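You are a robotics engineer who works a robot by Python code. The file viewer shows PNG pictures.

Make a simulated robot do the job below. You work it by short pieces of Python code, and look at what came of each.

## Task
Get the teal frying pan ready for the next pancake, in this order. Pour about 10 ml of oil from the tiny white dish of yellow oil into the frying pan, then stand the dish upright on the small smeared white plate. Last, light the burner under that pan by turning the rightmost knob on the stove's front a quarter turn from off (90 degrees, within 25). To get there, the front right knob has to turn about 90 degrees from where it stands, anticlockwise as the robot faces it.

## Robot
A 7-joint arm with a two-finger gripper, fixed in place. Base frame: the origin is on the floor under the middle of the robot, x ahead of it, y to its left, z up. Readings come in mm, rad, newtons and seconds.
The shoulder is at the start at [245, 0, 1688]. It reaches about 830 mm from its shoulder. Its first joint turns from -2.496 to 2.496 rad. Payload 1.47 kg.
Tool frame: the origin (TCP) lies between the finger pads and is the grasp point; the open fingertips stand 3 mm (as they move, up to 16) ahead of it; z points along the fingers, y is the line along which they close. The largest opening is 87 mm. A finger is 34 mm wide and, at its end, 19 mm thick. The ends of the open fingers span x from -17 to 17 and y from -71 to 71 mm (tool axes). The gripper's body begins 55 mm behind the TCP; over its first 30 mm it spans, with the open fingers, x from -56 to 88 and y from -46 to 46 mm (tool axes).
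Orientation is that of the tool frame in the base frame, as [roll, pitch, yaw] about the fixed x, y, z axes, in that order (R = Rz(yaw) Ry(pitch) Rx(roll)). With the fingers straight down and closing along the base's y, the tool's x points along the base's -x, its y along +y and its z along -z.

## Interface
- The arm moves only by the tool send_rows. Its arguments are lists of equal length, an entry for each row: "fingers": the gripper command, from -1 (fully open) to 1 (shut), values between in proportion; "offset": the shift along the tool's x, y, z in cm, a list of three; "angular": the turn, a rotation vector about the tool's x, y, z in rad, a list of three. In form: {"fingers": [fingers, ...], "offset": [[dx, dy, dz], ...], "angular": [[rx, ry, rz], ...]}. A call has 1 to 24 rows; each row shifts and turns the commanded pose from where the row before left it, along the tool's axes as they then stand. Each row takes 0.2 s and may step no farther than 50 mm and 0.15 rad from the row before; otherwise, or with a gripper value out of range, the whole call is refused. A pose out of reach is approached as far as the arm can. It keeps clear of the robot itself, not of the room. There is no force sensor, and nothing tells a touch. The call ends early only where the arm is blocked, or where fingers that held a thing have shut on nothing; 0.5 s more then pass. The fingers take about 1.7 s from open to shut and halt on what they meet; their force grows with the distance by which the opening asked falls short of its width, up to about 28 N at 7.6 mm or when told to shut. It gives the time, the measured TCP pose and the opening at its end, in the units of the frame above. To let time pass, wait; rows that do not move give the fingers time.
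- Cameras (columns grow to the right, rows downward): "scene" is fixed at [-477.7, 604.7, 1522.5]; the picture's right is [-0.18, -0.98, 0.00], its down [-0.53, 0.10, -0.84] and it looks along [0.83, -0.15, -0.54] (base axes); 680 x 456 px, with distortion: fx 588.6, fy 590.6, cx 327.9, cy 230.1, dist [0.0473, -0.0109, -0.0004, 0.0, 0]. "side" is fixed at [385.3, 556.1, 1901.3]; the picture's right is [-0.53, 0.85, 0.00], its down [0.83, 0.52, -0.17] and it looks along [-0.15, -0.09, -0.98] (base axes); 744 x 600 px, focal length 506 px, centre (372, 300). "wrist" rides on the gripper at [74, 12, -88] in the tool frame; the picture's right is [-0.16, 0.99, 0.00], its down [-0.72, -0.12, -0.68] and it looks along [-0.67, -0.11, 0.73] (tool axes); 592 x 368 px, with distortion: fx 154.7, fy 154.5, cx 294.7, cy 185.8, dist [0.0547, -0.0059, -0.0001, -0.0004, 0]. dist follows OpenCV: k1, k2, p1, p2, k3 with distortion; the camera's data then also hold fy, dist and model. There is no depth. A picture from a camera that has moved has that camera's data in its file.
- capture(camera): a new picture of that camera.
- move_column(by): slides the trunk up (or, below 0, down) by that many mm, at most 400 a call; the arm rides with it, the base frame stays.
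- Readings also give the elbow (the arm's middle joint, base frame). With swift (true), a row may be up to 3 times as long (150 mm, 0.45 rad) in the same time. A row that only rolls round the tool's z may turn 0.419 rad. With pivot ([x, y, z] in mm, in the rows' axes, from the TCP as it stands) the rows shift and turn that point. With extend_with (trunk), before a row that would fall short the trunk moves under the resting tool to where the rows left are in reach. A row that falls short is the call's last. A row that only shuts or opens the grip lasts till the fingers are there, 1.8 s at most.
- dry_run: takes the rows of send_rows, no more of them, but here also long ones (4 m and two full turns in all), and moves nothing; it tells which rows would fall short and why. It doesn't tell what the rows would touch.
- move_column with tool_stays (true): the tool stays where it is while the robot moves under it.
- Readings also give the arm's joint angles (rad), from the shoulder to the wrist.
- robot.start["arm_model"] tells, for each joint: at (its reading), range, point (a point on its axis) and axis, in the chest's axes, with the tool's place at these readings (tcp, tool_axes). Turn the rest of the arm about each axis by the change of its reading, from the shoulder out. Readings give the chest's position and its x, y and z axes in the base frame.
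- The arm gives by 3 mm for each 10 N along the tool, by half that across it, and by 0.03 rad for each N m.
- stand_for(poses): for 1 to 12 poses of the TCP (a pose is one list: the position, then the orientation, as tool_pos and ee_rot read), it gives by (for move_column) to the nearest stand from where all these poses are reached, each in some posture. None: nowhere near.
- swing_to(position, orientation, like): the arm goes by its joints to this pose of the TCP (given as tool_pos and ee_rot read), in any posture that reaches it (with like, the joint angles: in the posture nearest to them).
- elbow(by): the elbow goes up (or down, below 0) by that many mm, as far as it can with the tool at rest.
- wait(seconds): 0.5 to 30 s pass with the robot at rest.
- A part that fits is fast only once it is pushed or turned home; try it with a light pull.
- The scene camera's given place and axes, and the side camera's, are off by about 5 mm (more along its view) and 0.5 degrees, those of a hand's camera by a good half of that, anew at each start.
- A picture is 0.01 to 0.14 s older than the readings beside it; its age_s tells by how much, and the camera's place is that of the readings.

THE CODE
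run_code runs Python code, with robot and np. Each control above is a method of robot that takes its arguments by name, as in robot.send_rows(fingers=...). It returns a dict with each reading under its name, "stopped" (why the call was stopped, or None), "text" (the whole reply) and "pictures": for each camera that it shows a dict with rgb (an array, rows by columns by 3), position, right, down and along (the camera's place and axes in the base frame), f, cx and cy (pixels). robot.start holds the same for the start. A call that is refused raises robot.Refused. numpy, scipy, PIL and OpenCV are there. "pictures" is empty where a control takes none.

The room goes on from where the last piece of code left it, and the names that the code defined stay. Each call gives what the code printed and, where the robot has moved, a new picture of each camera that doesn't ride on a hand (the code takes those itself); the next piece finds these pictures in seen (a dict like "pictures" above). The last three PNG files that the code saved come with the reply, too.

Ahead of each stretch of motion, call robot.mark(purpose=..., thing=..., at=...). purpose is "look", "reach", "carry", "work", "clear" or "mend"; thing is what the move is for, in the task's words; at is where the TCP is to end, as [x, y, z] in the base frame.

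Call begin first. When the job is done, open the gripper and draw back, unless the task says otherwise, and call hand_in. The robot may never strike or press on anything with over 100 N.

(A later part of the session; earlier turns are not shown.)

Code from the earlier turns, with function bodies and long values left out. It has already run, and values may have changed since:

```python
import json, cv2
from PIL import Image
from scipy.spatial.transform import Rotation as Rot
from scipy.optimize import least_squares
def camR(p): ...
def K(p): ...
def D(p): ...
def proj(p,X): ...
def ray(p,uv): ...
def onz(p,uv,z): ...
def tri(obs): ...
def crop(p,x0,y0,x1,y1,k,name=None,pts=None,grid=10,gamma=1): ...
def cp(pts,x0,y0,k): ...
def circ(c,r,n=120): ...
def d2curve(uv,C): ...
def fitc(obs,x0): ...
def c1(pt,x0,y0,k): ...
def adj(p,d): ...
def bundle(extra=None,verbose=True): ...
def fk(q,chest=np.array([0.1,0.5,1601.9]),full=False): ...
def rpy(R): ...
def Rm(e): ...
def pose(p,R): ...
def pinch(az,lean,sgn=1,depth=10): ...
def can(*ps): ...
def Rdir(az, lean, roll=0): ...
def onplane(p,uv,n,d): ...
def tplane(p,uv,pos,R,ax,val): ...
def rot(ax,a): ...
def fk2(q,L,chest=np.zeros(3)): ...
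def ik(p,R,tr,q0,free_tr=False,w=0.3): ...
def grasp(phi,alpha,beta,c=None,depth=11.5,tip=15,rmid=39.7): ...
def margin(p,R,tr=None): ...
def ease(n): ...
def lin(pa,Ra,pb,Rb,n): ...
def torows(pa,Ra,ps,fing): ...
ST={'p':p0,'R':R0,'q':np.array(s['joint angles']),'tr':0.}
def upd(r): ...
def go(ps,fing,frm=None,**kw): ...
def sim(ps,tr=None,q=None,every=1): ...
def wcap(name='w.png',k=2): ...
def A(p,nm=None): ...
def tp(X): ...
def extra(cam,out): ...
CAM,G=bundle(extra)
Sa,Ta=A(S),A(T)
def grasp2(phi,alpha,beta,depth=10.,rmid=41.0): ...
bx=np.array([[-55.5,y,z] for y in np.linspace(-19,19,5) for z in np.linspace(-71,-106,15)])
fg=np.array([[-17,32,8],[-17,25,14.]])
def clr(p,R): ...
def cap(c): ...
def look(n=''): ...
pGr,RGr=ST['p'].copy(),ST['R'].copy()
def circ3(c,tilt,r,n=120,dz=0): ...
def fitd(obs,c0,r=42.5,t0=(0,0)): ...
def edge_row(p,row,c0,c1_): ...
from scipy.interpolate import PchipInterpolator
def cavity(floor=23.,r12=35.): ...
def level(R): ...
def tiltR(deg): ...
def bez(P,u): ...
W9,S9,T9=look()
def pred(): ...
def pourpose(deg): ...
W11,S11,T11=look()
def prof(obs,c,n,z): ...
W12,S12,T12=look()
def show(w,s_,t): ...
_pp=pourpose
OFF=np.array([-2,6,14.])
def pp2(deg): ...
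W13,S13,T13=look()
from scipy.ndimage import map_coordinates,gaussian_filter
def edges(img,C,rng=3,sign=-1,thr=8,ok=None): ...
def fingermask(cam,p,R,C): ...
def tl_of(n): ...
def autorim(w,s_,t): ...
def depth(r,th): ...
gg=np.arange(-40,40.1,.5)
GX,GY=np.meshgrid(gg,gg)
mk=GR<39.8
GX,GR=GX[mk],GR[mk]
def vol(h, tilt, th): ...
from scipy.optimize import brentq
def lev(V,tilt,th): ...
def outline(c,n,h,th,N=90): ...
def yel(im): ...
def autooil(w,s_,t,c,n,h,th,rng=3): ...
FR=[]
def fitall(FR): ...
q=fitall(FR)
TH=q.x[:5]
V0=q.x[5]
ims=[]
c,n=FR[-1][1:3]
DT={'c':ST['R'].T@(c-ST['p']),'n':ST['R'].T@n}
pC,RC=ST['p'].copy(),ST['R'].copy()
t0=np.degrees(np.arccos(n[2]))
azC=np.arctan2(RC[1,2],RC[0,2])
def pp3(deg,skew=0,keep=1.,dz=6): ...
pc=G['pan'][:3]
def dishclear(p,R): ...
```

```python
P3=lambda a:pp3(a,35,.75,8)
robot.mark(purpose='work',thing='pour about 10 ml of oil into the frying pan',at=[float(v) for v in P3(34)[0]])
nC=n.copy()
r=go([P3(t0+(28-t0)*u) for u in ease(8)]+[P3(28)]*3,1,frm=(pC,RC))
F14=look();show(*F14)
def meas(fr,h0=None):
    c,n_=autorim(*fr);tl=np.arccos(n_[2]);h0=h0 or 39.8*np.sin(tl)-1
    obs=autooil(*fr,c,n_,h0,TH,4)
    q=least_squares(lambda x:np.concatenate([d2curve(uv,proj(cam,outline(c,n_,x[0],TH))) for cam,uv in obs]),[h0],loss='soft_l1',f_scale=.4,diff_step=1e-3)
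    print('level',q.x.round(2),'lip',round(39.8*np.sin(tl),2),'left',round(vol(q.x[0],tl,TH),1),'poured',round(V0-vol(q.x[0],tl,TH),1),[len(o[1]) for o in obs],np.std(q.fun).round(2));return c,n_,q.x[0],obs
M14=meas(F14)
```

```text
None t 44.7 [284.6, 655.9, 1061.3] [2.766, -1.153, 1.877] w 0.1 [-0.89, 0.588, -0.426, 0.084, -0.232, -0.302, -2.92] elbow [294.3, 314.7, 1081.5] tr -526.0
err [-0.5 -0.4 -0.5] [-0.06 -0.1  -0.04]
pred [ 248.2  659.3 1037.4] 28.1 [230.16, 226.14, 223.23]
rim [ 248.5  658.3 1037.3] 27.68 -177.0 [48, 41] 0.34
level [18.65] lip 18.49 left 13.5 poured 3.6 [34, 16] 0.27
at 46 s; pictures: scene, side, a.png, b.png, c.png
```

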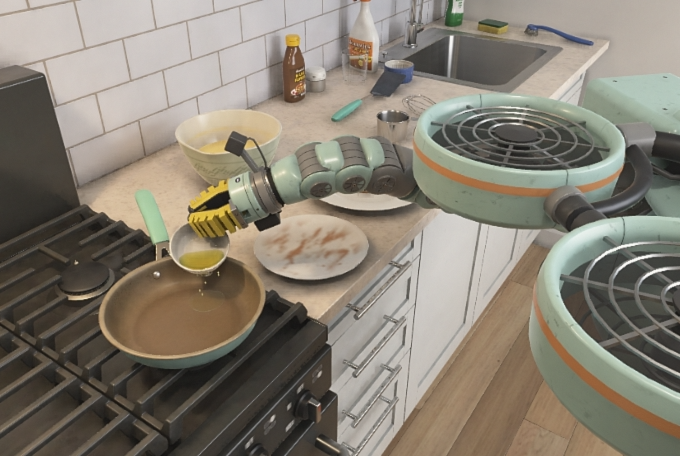

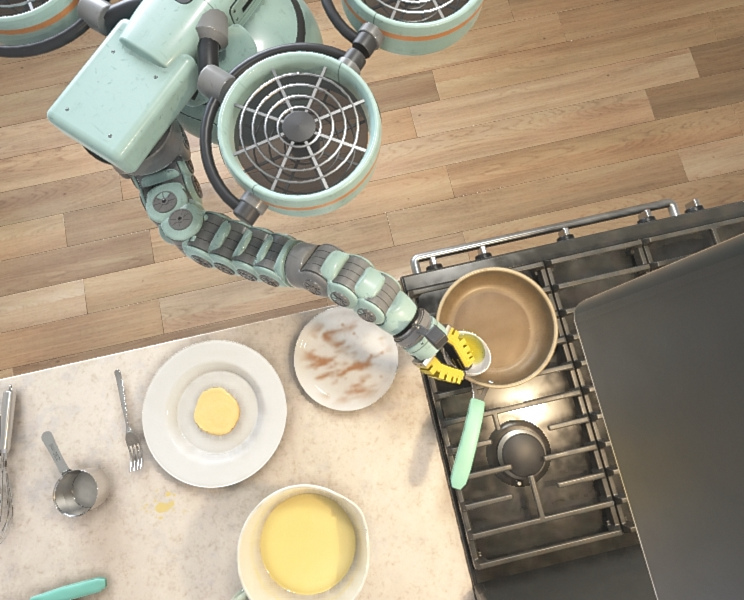

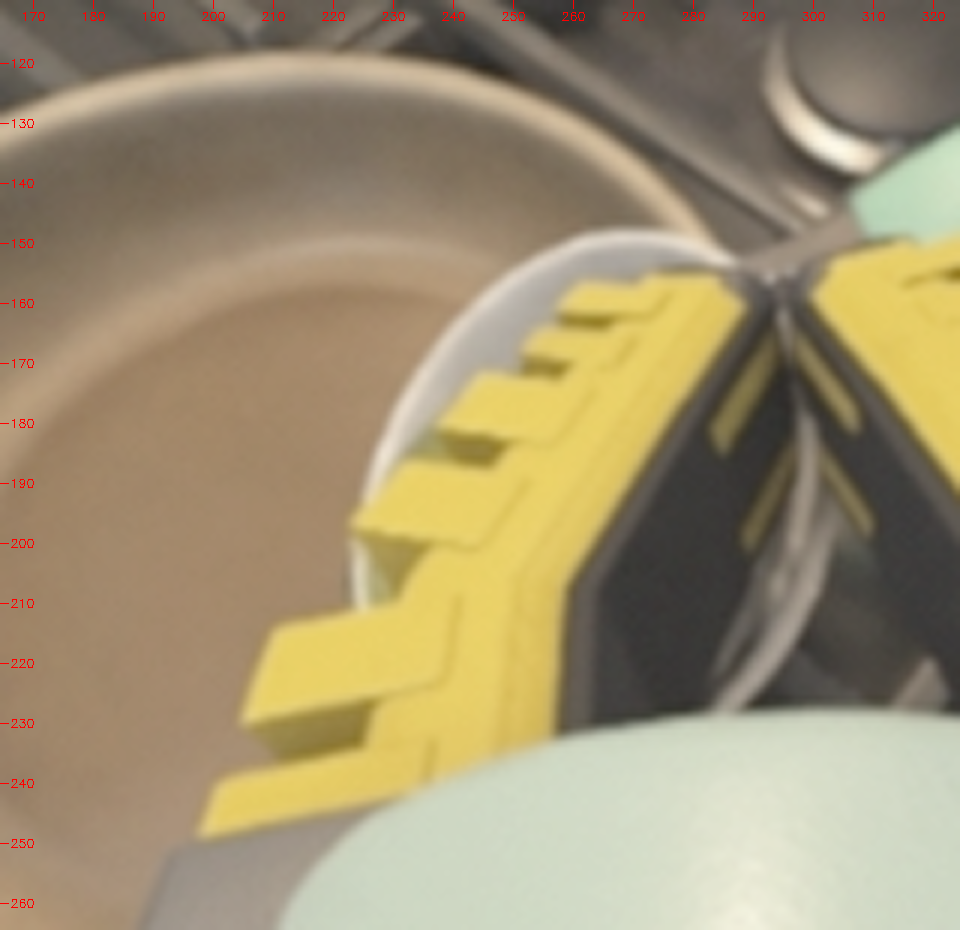

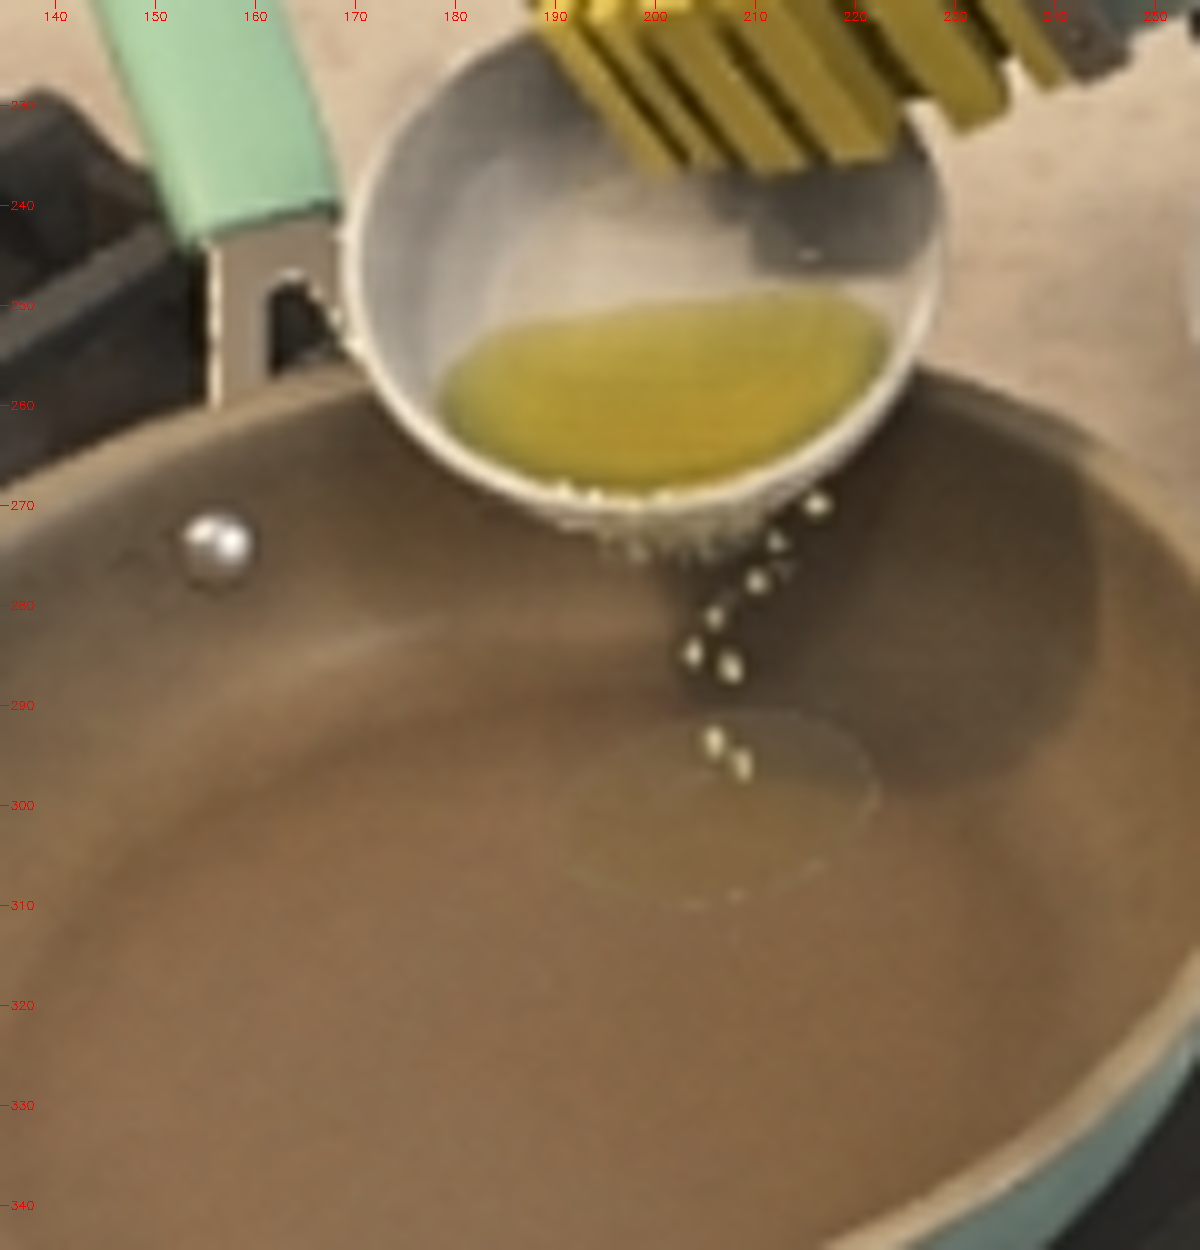

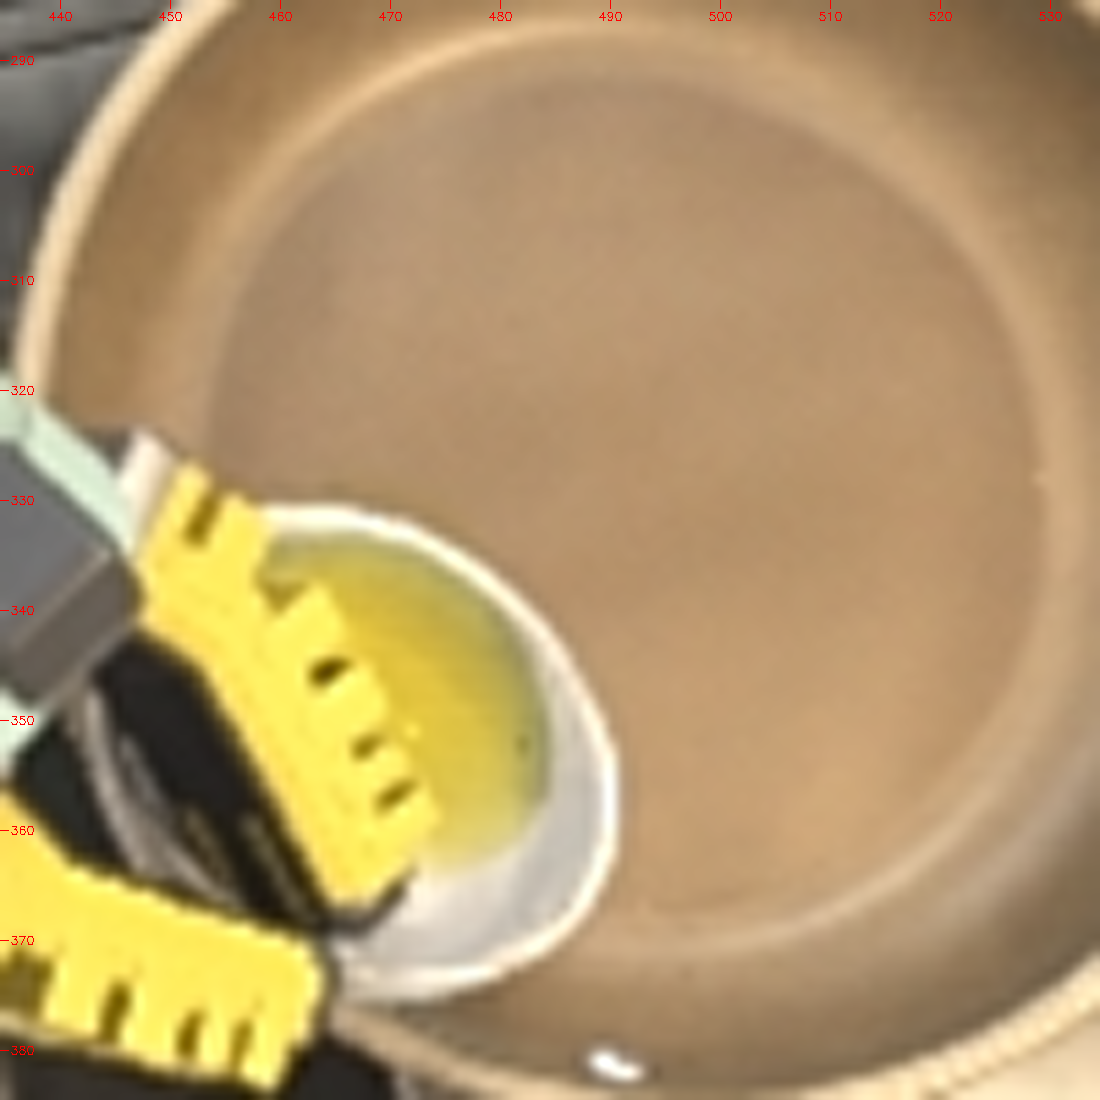

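```python
print(onz(Sa,[(206,300),(190,303),(222.5,298)],960))
r=go([P3(28+5*u) for u in ease(6)]+[P3(33)]*6,1,frm=P3(28))
F15=look();show(*F15);M15=meas(F15)
```

```text
[[216.87005644 657.25158228 960.        ]
 [214.23403505 680.09898751 960.        ]
 [217.1141913  633.41319027 960.        ]]
None t 51.5 [284.5, 657.8, 1063.2] [2.53, -1.162, 2.112] w 0.1 [-0.845, 0.588, -0.459, 0.079, -0.302, -0.278, -2.934] elbow [294.6, 310.3, 1078.4] tr -526.0
err [-0.6  0.5 -1.2] [ 0.08 -0.04 -0.24]
pred [ 250.1  661.8 1036.5] 33.0 [230.41, 226.43, 223.19]
rim [ 252.1  660.  1036. ] 30.5 -169.0 [51, 39] 0.28
level [21.65] lip 20.2 left 8.3 poured 8.8 [36, 16] 0.5
at 53 s; pictures: scene, side, a.png, b.png, c.png
```

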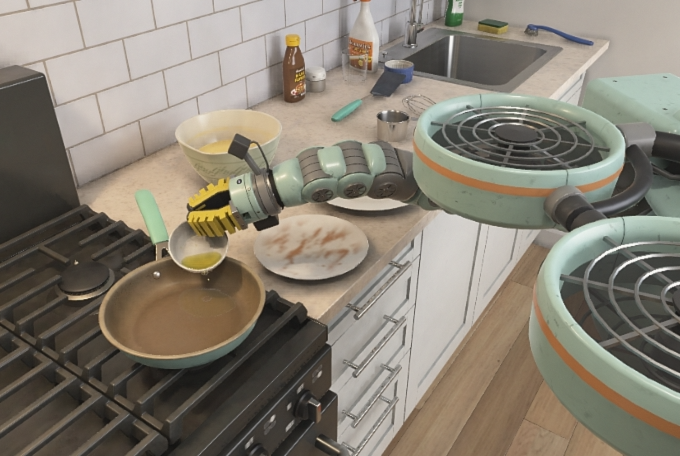

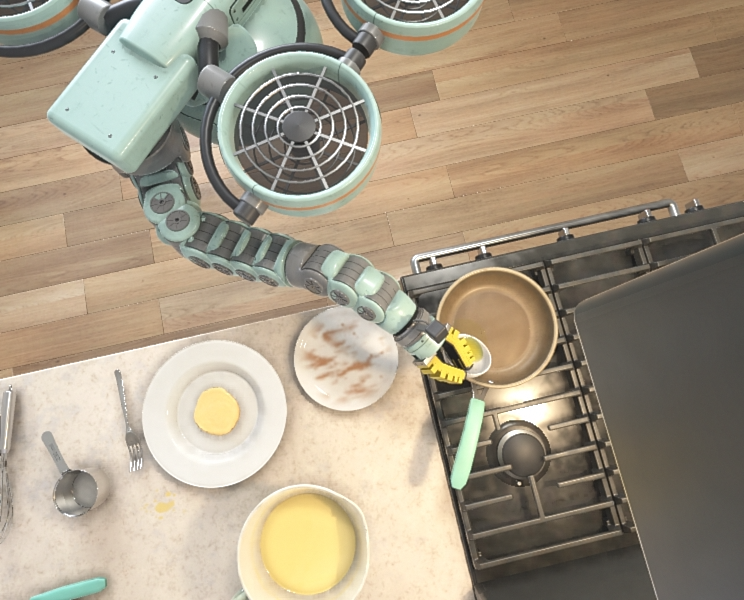

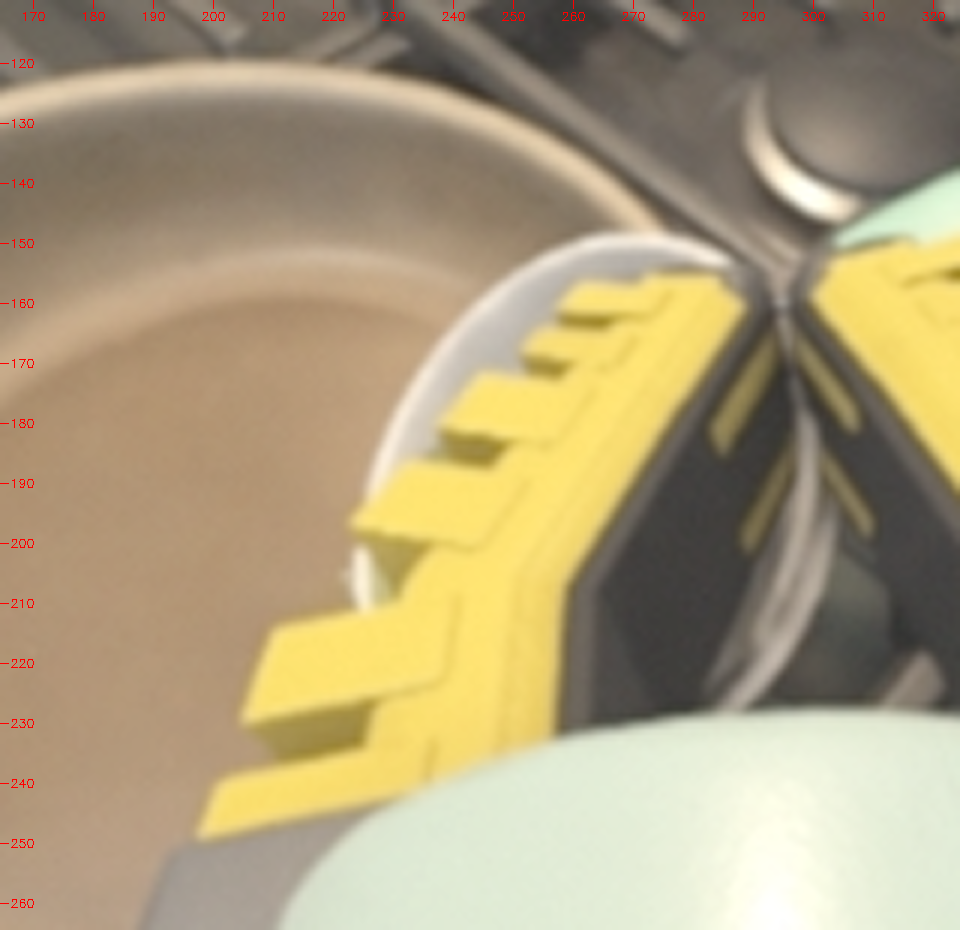

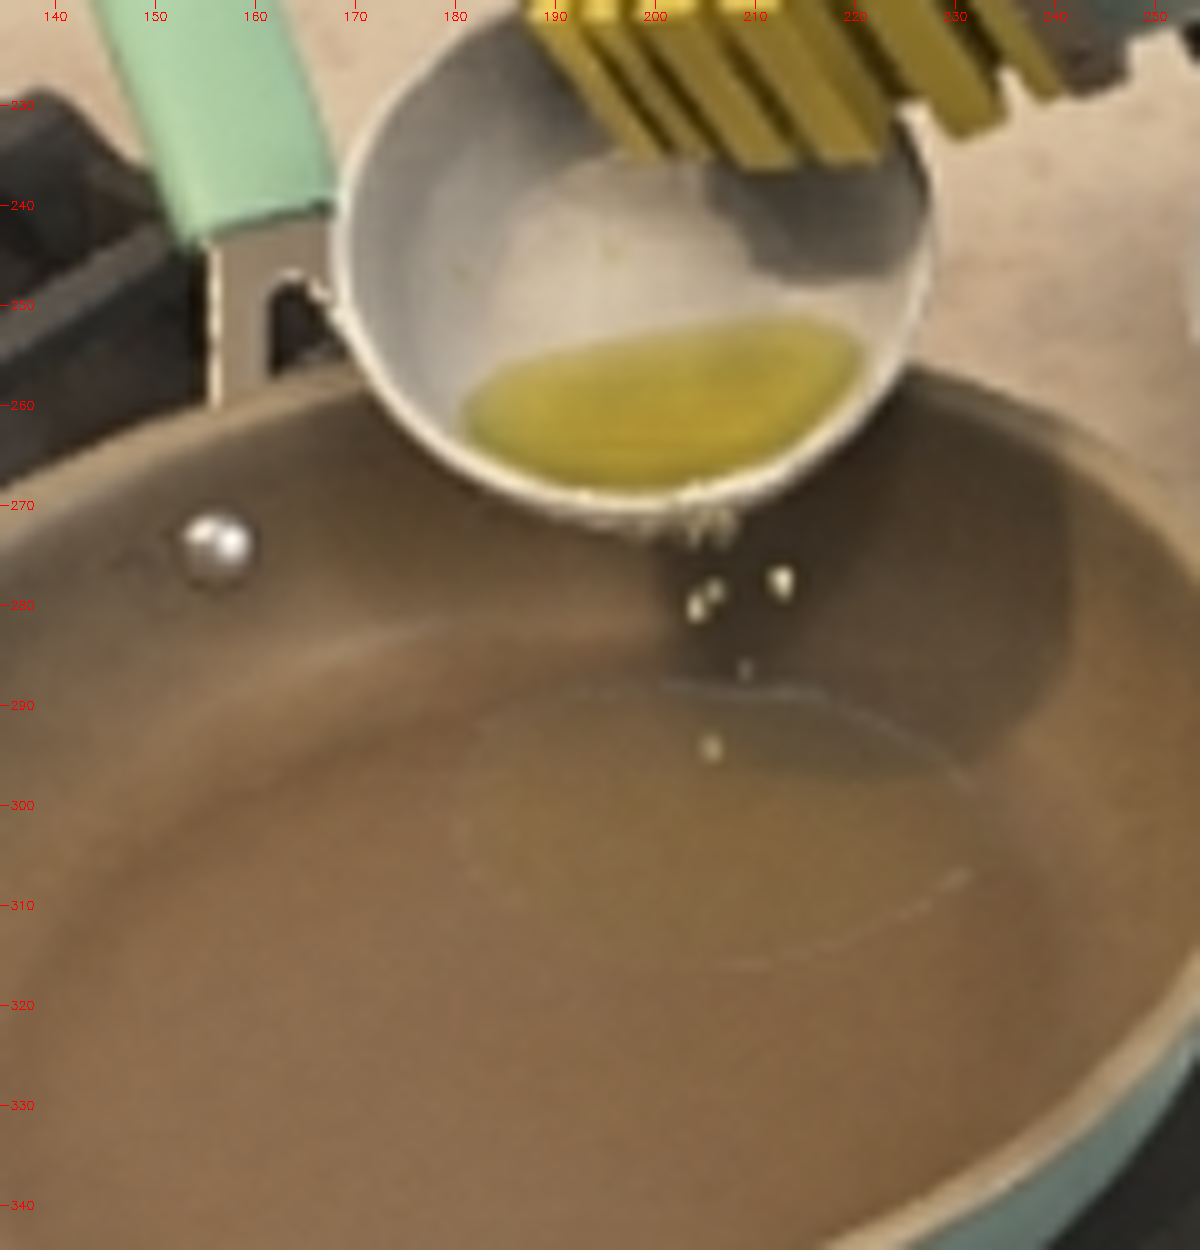

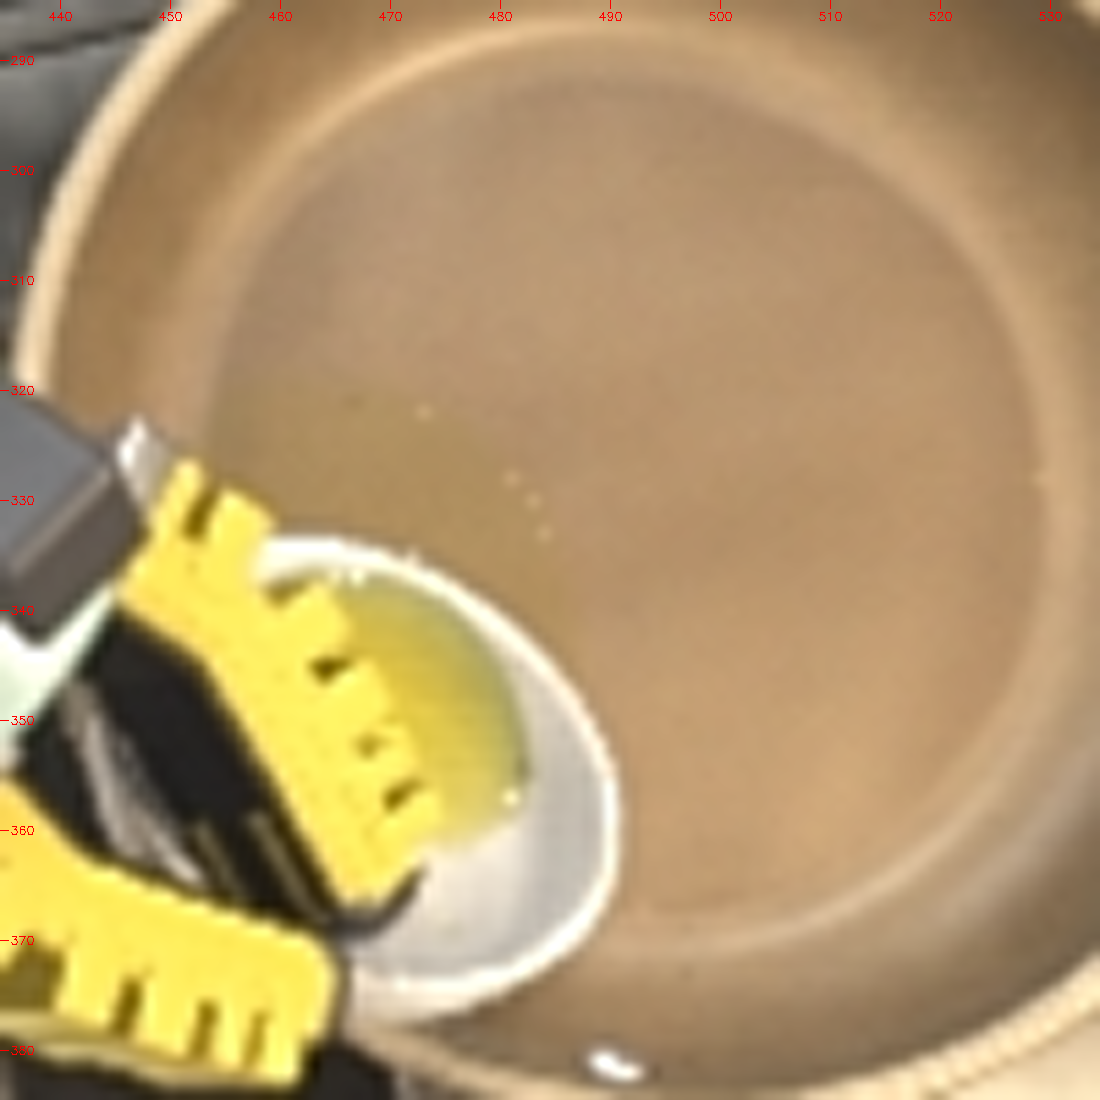

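```python
F16=look()
def rimfix(fr):
    w,s_,t=fr;p,R=w['tp'],w['tR'];c=p+R@DT['c'];n_=R@DT['n']
    for rng in [3,1.5]:
        obs=[]
        for cam,im in [(Sa,s_),(Ta,t)]:
            X=circ3(c,tl_of(n_),42.5,90);C=proj(cam,X);v=cam['position']-X;v/=np.linalg.norm(v,axis=1)[:,None]
            wall=(X-c)/42.5*np.cos(.2)-n_*np.sin(.2);ok=fingermask(cam,p,R,C)
            if cam is Ta: ok&=(wall*v).sum(1)<0
            obs.append((cam,edges(im['rgb'][...,2].astype(float),C,rng,-1,9,ok)))
        c=least_squares(lambda x:np.concatenate([d2curve(uv,proj(cam,circ3(x,tl_of(n_),42.5))) for cam,uv in obs]),c,loss='soft_l1',f_scale=.3).x
    return c,n_
NEW=[]
for fr in [F14,F15,F16]:
    c,n_=rimfix(fr);NEW.append((fr,c,n_,autooil(*fr,c,n_,39.8*np.sqrt(1-n_[2]**2),TH,3)))
def f(x):
    r=[d2curve(uv,proj(cam,outline(c,n_,lev(x[5],np.arccos(n_[2]),x[:5]),x[:5]))) for _,c,n_,obs in FR for cam,uv in obs]
    r+=[d2curve(uv,proj(cam,outline(c,n_,lev(x[6+i],np.arccos(n_[2]),x[:5]),x[:5]))) for i,(_,c,n_,obs) in enumerate(NEW) for cam,uv in obs]
    return np.concatenate(r)
q=least_squares(f,np.r_[TH,V0,13,9,8],loss='soft_l1',f_scale=.4,diff_step=1e-3);print(q.x.round(2),np.std(q.fun))
ims=[]
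for i,(fr,c,n_,obs) in enumerate(NEW):
    h=lev(q.x[6+i],np.arccos(n_[2]),q.x[:5]);print(c.round(1),h,39.8*np.sqrt(1-n_[2]**2));X=outline(c,n_,h,q.x[:5],45)
    ims.append(np.vstack([crop(fr[1],160,215,240,285,6,pts=[obs[0][1],proj(Sa,X),proj(Sa,circ3(c,tl_of(n_),42.5,40))],grid=0),crop(fr[2],425,315,505,385,6,pts=[obs[1][1],proj(Ta,X),proj(Ta,circ3(c,tl_of(n_),42.5,40))],grid=0)]))
Image.fromarray(np.hstack(ims)).save('a.png');crop(F16[1],135,220,255,345,10,'b.png')
```

```text
[21.77  1.24 17.72 12.67  3.52 16.94 13.1   7.98  7.34] 0.2887224418326172
[ 248.3  658.2 1037.7] 18.610469045112158 18.74456701587358
[ 250.8  659.6 1037.8] 22.049903720062133 21.705043680132825
[ 250.8  659.6 1037.7] 22.426293765767074 21.705043680132825
at 54 s; pictures: a.png, b.png
```

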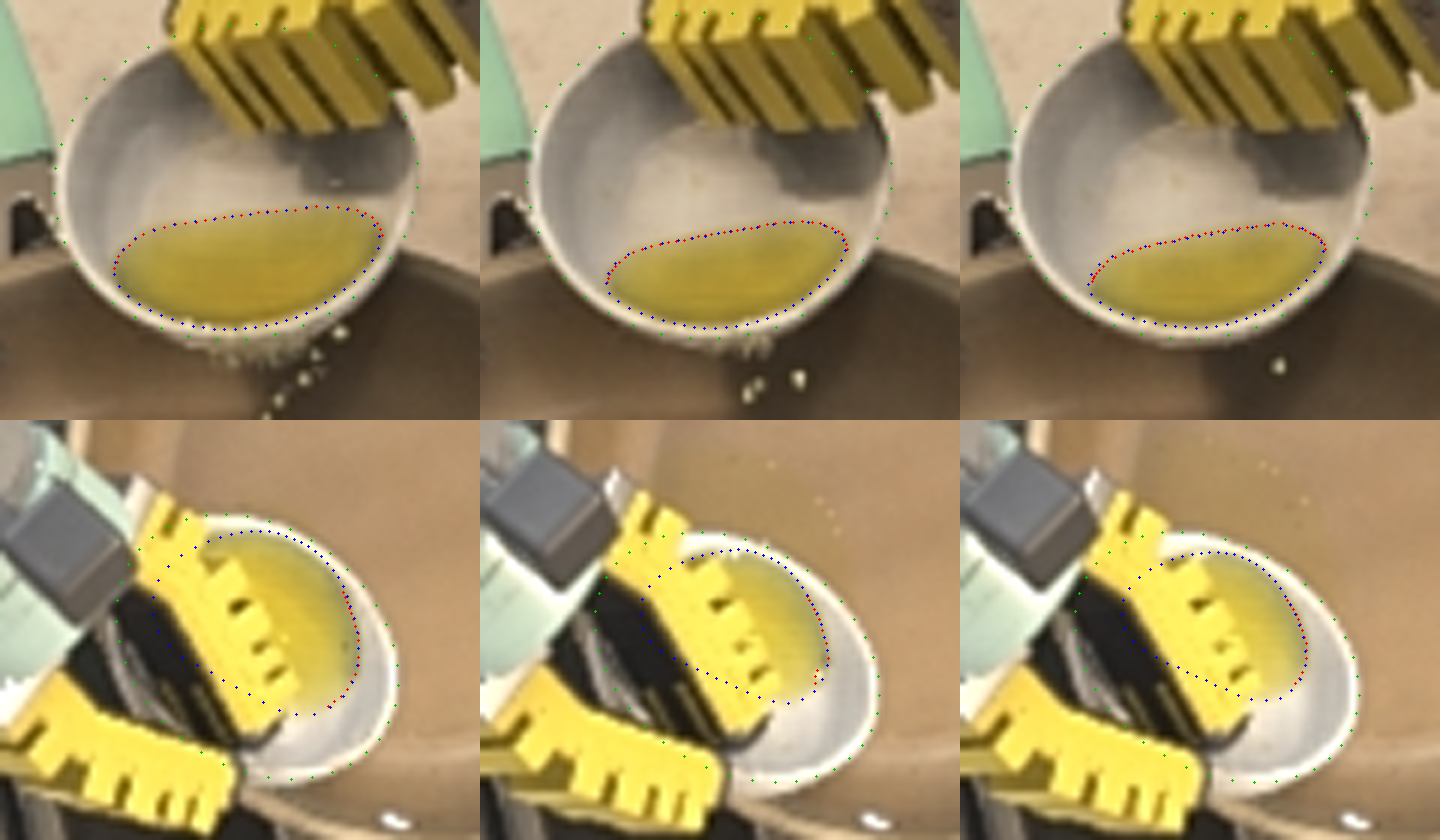

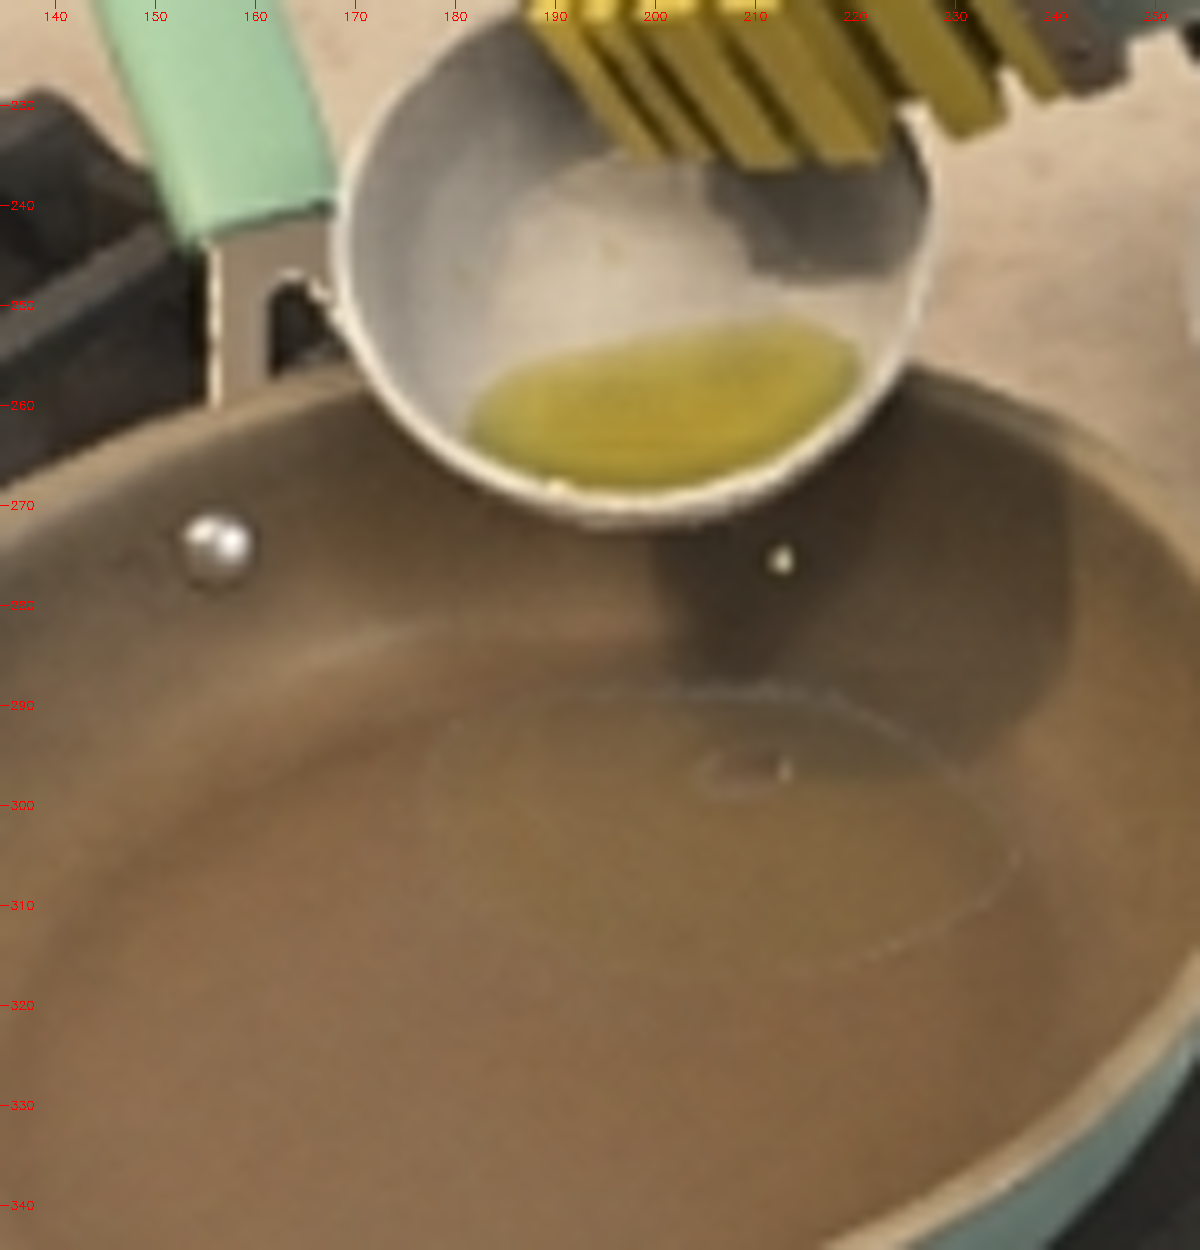

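```python
TH=q.x[:5];V0=q.x[5];n=nC
pa,Ra=P3(33)
Rl=level(Ra);Rl=rot(2,azC-np.arctan2(Rl[1,2],Rl[0,2]))@Rl
pL=np.array([287,651,1060.])
ps=lin(pa,Ra,pL,Rl,11);print([dishclear(*x)[0] for x in ps[:-1]]);sim(ps,every=5)
robot.mark(purpose='work',thing='end the pour, dish level over the pan',at=[float(v) for v in pL])
r=go(ps,1,frm=(pa,Ra))
F17=look();show(*F17)
c17,n17=autorim(*F17)
```

```text
[np.float64(10.1), np.float64(11.5), np.float64(13.7), np.float64(16.3), np.float64(19.1), np.float64(21.7), np.float64(24.0), np.float64(25.8), np.float64(26.9), np.float64(27.4)]
0 [ 285.  657. 1064.] [-0.85  0.59 -0.46  0.08 -0.29 -0.28 -2.93] 0.0 clear 138
5 [ 286.  654. 1062.] [-0.87  0.58 -0.44  0.09 -0.25 -0.31 -2.66] 0.0 clear 136
10 [ 287.  651. 1060.] [-0.88  0.58 -0.42  0.11 -0.21 -0.33 -2.45] 0.0 clear 134
None t 56.9 [287.4, 652.3, 1060.4] [-2.446, -1.026, 0.709] w 0.1 [-1.035, 0.536, -0.335, 0.161, -0.22, -0.367, -2.559] elbow [284.1, 322.1, 1062.7] tr -530.3
err [0.4 1.3 0.4] [-0.09 -0.02 -0.23]
pred [ 245.5  663.9 1056.3] 0.1 [231.12, 227.17, 224.35]
rim [ 244.4  661.8 1055.5] 2.24 167.0 [44, 54] 0.17
at 58 s; pictures: scene, side, a.png, b.png, c.png
```

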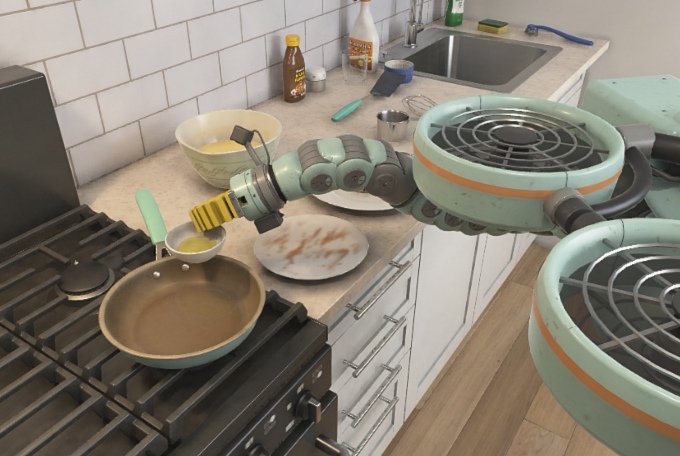

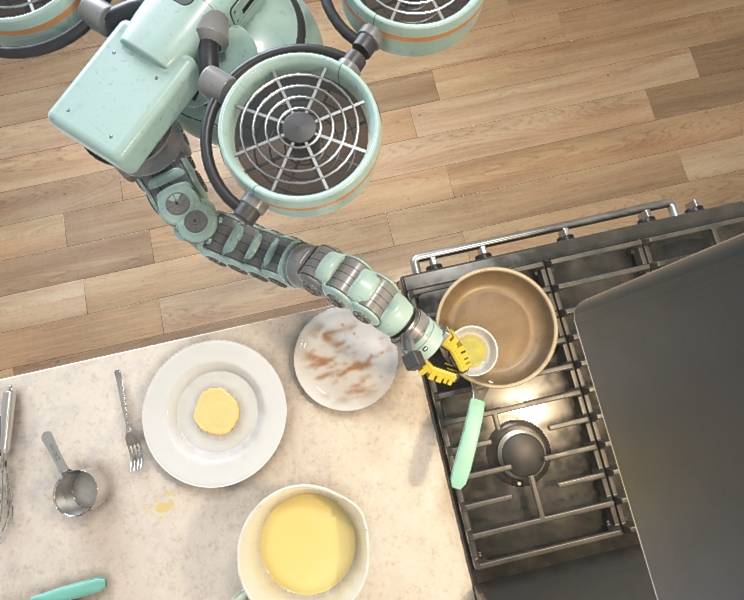

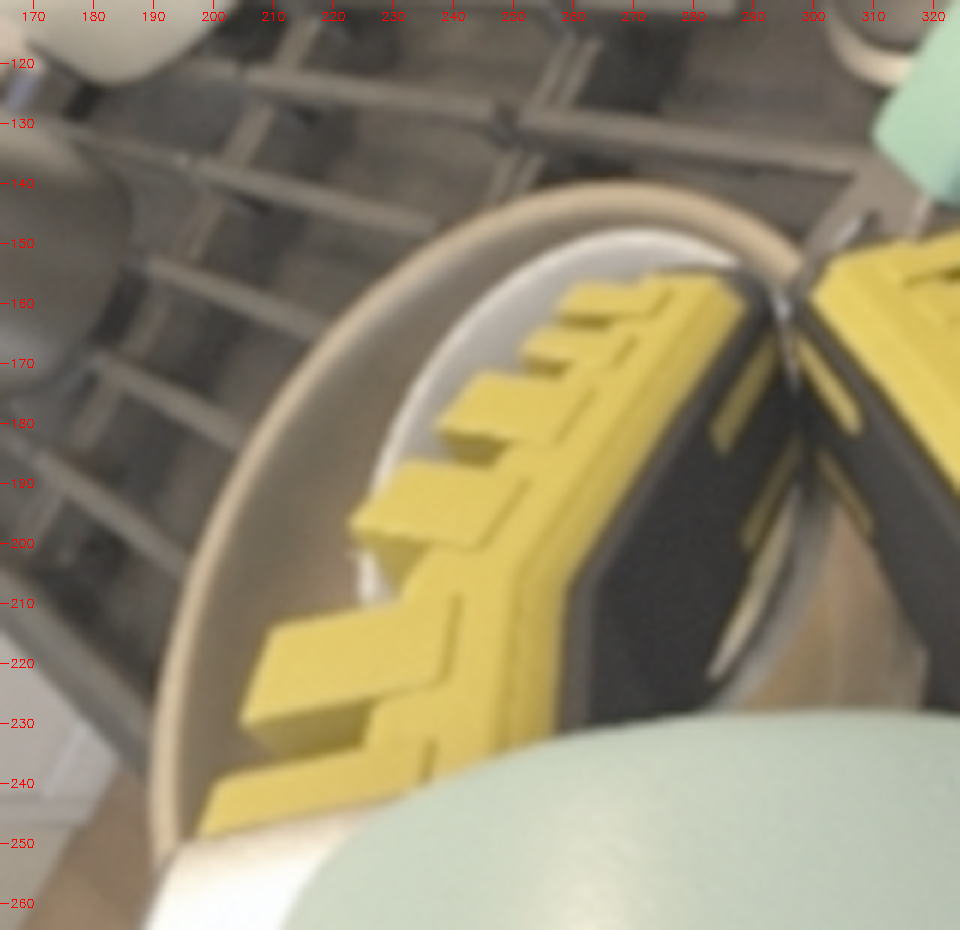

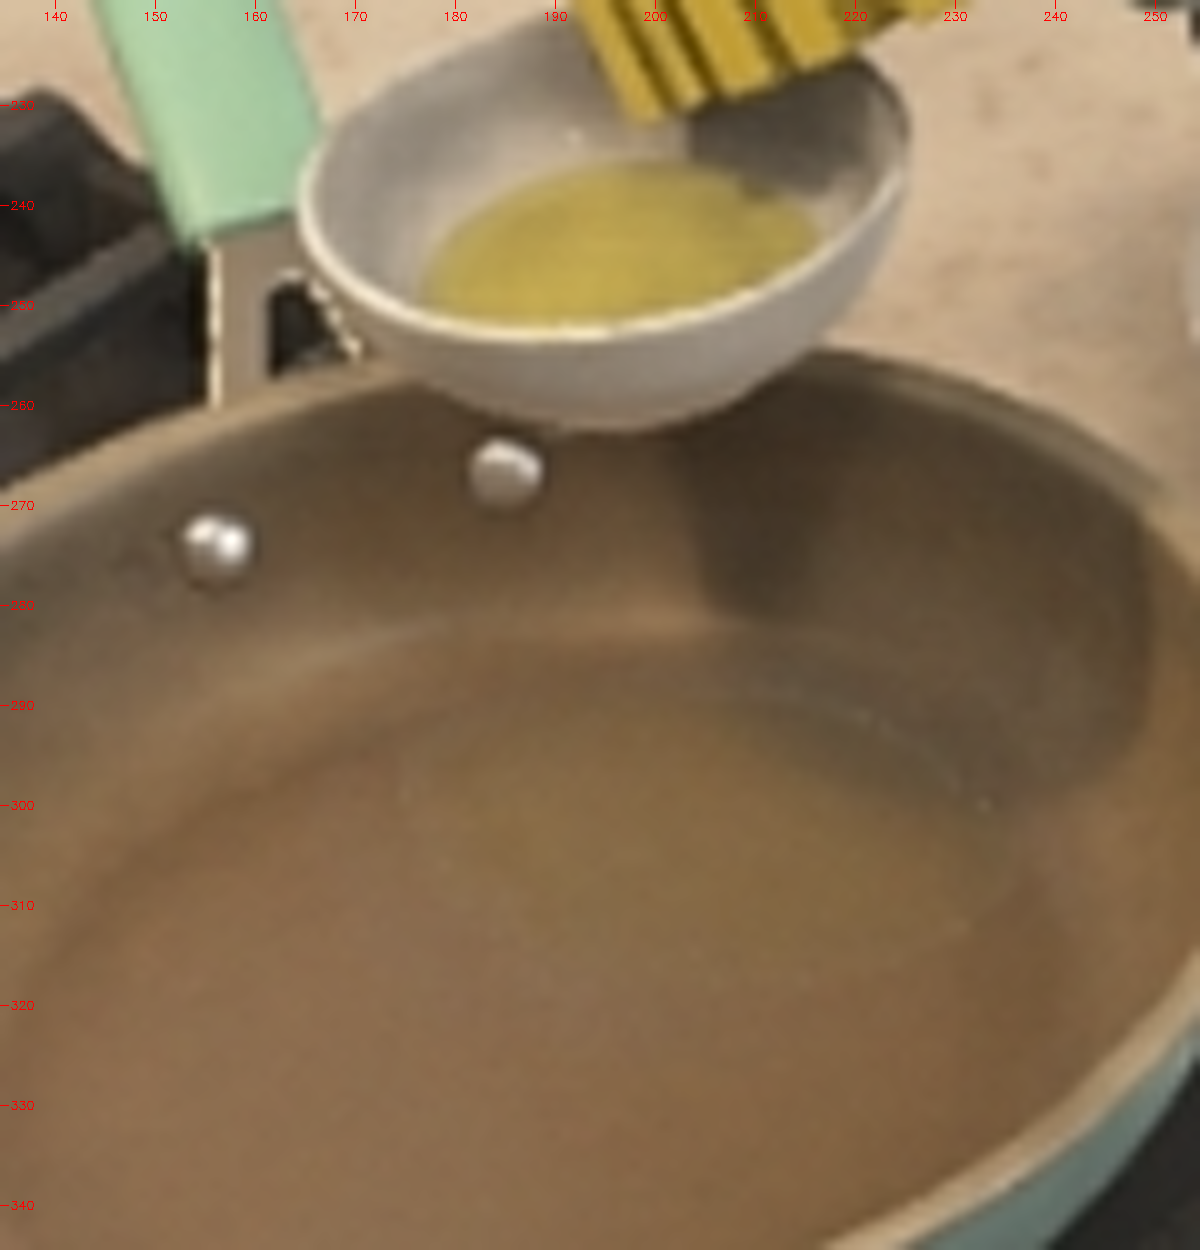

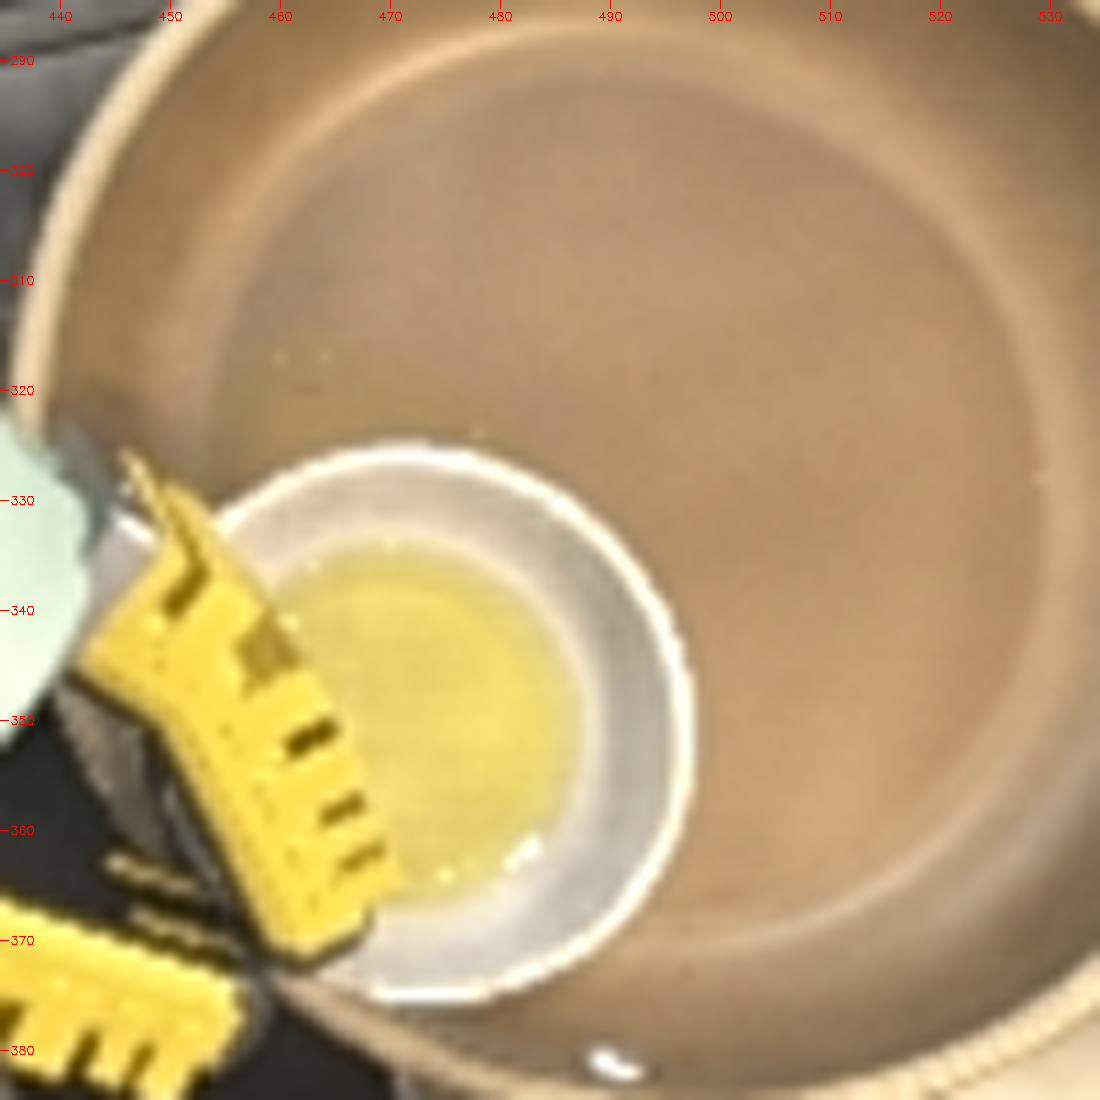

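```python
obs=autooil(*F17,c17,n17,18.5,TH,3)
qq=least_squares(lambda x:np.concatenate([d2curve(uv,proj(cam,outline(c17,n17,x[0],TH))) for cam,uv in obs]),[18.5],loss='soft_l1',f_scale=.4,diff_step=1e-3)
print('left',vol(qq.x[0],np.arccos(n17[2]),TH),'of',V0,fitc(obs,np.r_[c17-[0,0,18],28])[0]-np.r_[c17,0],fitc(FR[0][3],np.r_[FR[0][1]-[0,0,15],33])[0]-np.r_[FR[0][1],0])
DT={'c':ST['R'].T@(c17-ST['p']),'n':ST['R'].T@(n17+[0,0,.5])/np.linalg.norm(n17+[0,0,.5])}
plc=G['plate'][:3];plz=lambda r:np.where(r<101,np.interp(r,[0,28,49,64,76,88,100],[923.5,923.7,924.6,926.8,928.6,933,938.3]),920.5)
def placepose(az,off,mix):
    R1=level(ST['R']);R0_=rot(2,np.arctan2(R1[1,2],R1[0,2])-np.arctan2(RGr[1,2],RGr[0,2]))@RGr
    R=Rot.from_rotvec(mix*Rot.from_matrix(R0_@R1.T).as_rotvec()).as_matrix()@R1
    R=rot(2,np.radians(az)-np.arctan2(R[1,2],R[0,2]))@R
    c=plc+[off[0],off[1],0];c[2]=924+27;p=c-R@DT['c'];p[2]=924+(pGr[2]-920.5);return p,R
for az,off,mix in [(78,(0,0),.7),(78,(-10,20),.7),(78,(-12,26),.7),(78,(-12,26),1),(78,(-5,28),1)]:
    p,R=placepose(az,off,mix);o=[]
    for P_ in [fg,bx]:
        X=P_@R.T+p;o.append((X[:,2]-plz(np.linalg.norm(X[:,:2]-plc[:2],axis=1))).min().round(1))
    n_=R@DT['n'];X=circ3(p+R@DT['c'],tl_of(n_),25,40,-27);o.append((X[:,2]-plz(np.linalg.norm(X[:,:2]-plc[:2],axis=1))).min().round(1))
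    print(az,off,mix,p.round(1),o,np.degrees(np.arccos(n_[2])).round(1),np.degrees(np.arctan2(n_[1],n_[0])).round())
pD,RD=placepose(78,(-11,24),.8)
pa,Ra=ST['p'].copy(),ST['R'].copy();pE=pD+[0,0,14]
ps=[(bez([pa,pa+[60,-45,4],pE+[-5,25,95],pE],u),R) for u,(_,R) in zip(ease(20),lin(pa,Ra,pE,RD,20))]
print([float(dishclear(*x)[0]) for x in ps[:10]]);sim(ps,every=3)
print(robot.dry_run(**torows(pa,Ra,ps+[(pD,RD)],1))['text'])
```

```text
left 4.953779559008506 of 16.943402062355073 [ -1.46670178  -0.04575685 -17.53134251  27.12006013] [ -0.28516468   0.21667505 -15.24744555  33.28994661]
78 (0, 0) 0.7 [405.9 464.7 954.3] [np.float64(-0.8), np.float64(-4.0), np.float64(-3.9)] 3.3 141.0
78 (-10, 20) 0.7 [395.9 484.7 954.3] [np.float64(1.2), np.float64(0.1), np.float64(-4.7)] 3.3 141.0
78 (-12, 26) 0.7 [393.9 490.7 954.3] [np.float64(1.5), np.float64(2.3), np.float64(-5.2)] 3.3 141.0
78 (-12, 26) 1 [393.9 491.2 954.3] [np.float64(2.0), np.float64(3.3), np.float64(-6.7)] 4.8 141.0
78 (-5, 28) 1 [400.9 493.2 954.3] [np.float64(0.9), np.float64(3.3), np.float64(-6.5)] 4.8 141.0
[27.8, 27.8, 27.9, 27.9, 27.6, 27.0, 25.8, 28.3, 36.0, 44.1]
0 [ 289.  651. 1060.] [-1.04  0.54 -0.33  0.16 -0.22 -0.37 -2.56] 0.0 clear 116
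3 [ 306.  637. 1061.] [-0.93  0.52 -0.39  0.19 -0.25 -0.39 -2.59] 0.0 clear 108
6 [ 334.  605. 1061.] [-0.75  0.48 -0.51  0.24 -0.34 -0.43 -2.67] 0.0 clear 97
9 [ 362.  563. 1051.] [-0.65  0.39 -0.63  0.32 -0.56 -0.48 -2.89] 0.0 clear 101
12 [ 382.  524. 1028.] [-0.7   0.36 -0.63  0.36 -0.65 -0.52 -3.  ] 24.5 clear 101
15 [392. 499. 995.] [-0.71  0.34 -0.63  0.37 -0.71 -0.51 -3.  ] 52.2 clear 96
18 [395. 489. 970.] [-0.74  0.31 -0.63  0.37 -0.78 -0.49 -3.  ] 65.0 clear 95
19 [395. 489. 968.] [-0.75  0.31 -0.63  0.37 -0.79 -0.49 -3.  ] 65.8 clear 95
every row is in reach
at 58 s; pictures: scene, side
```

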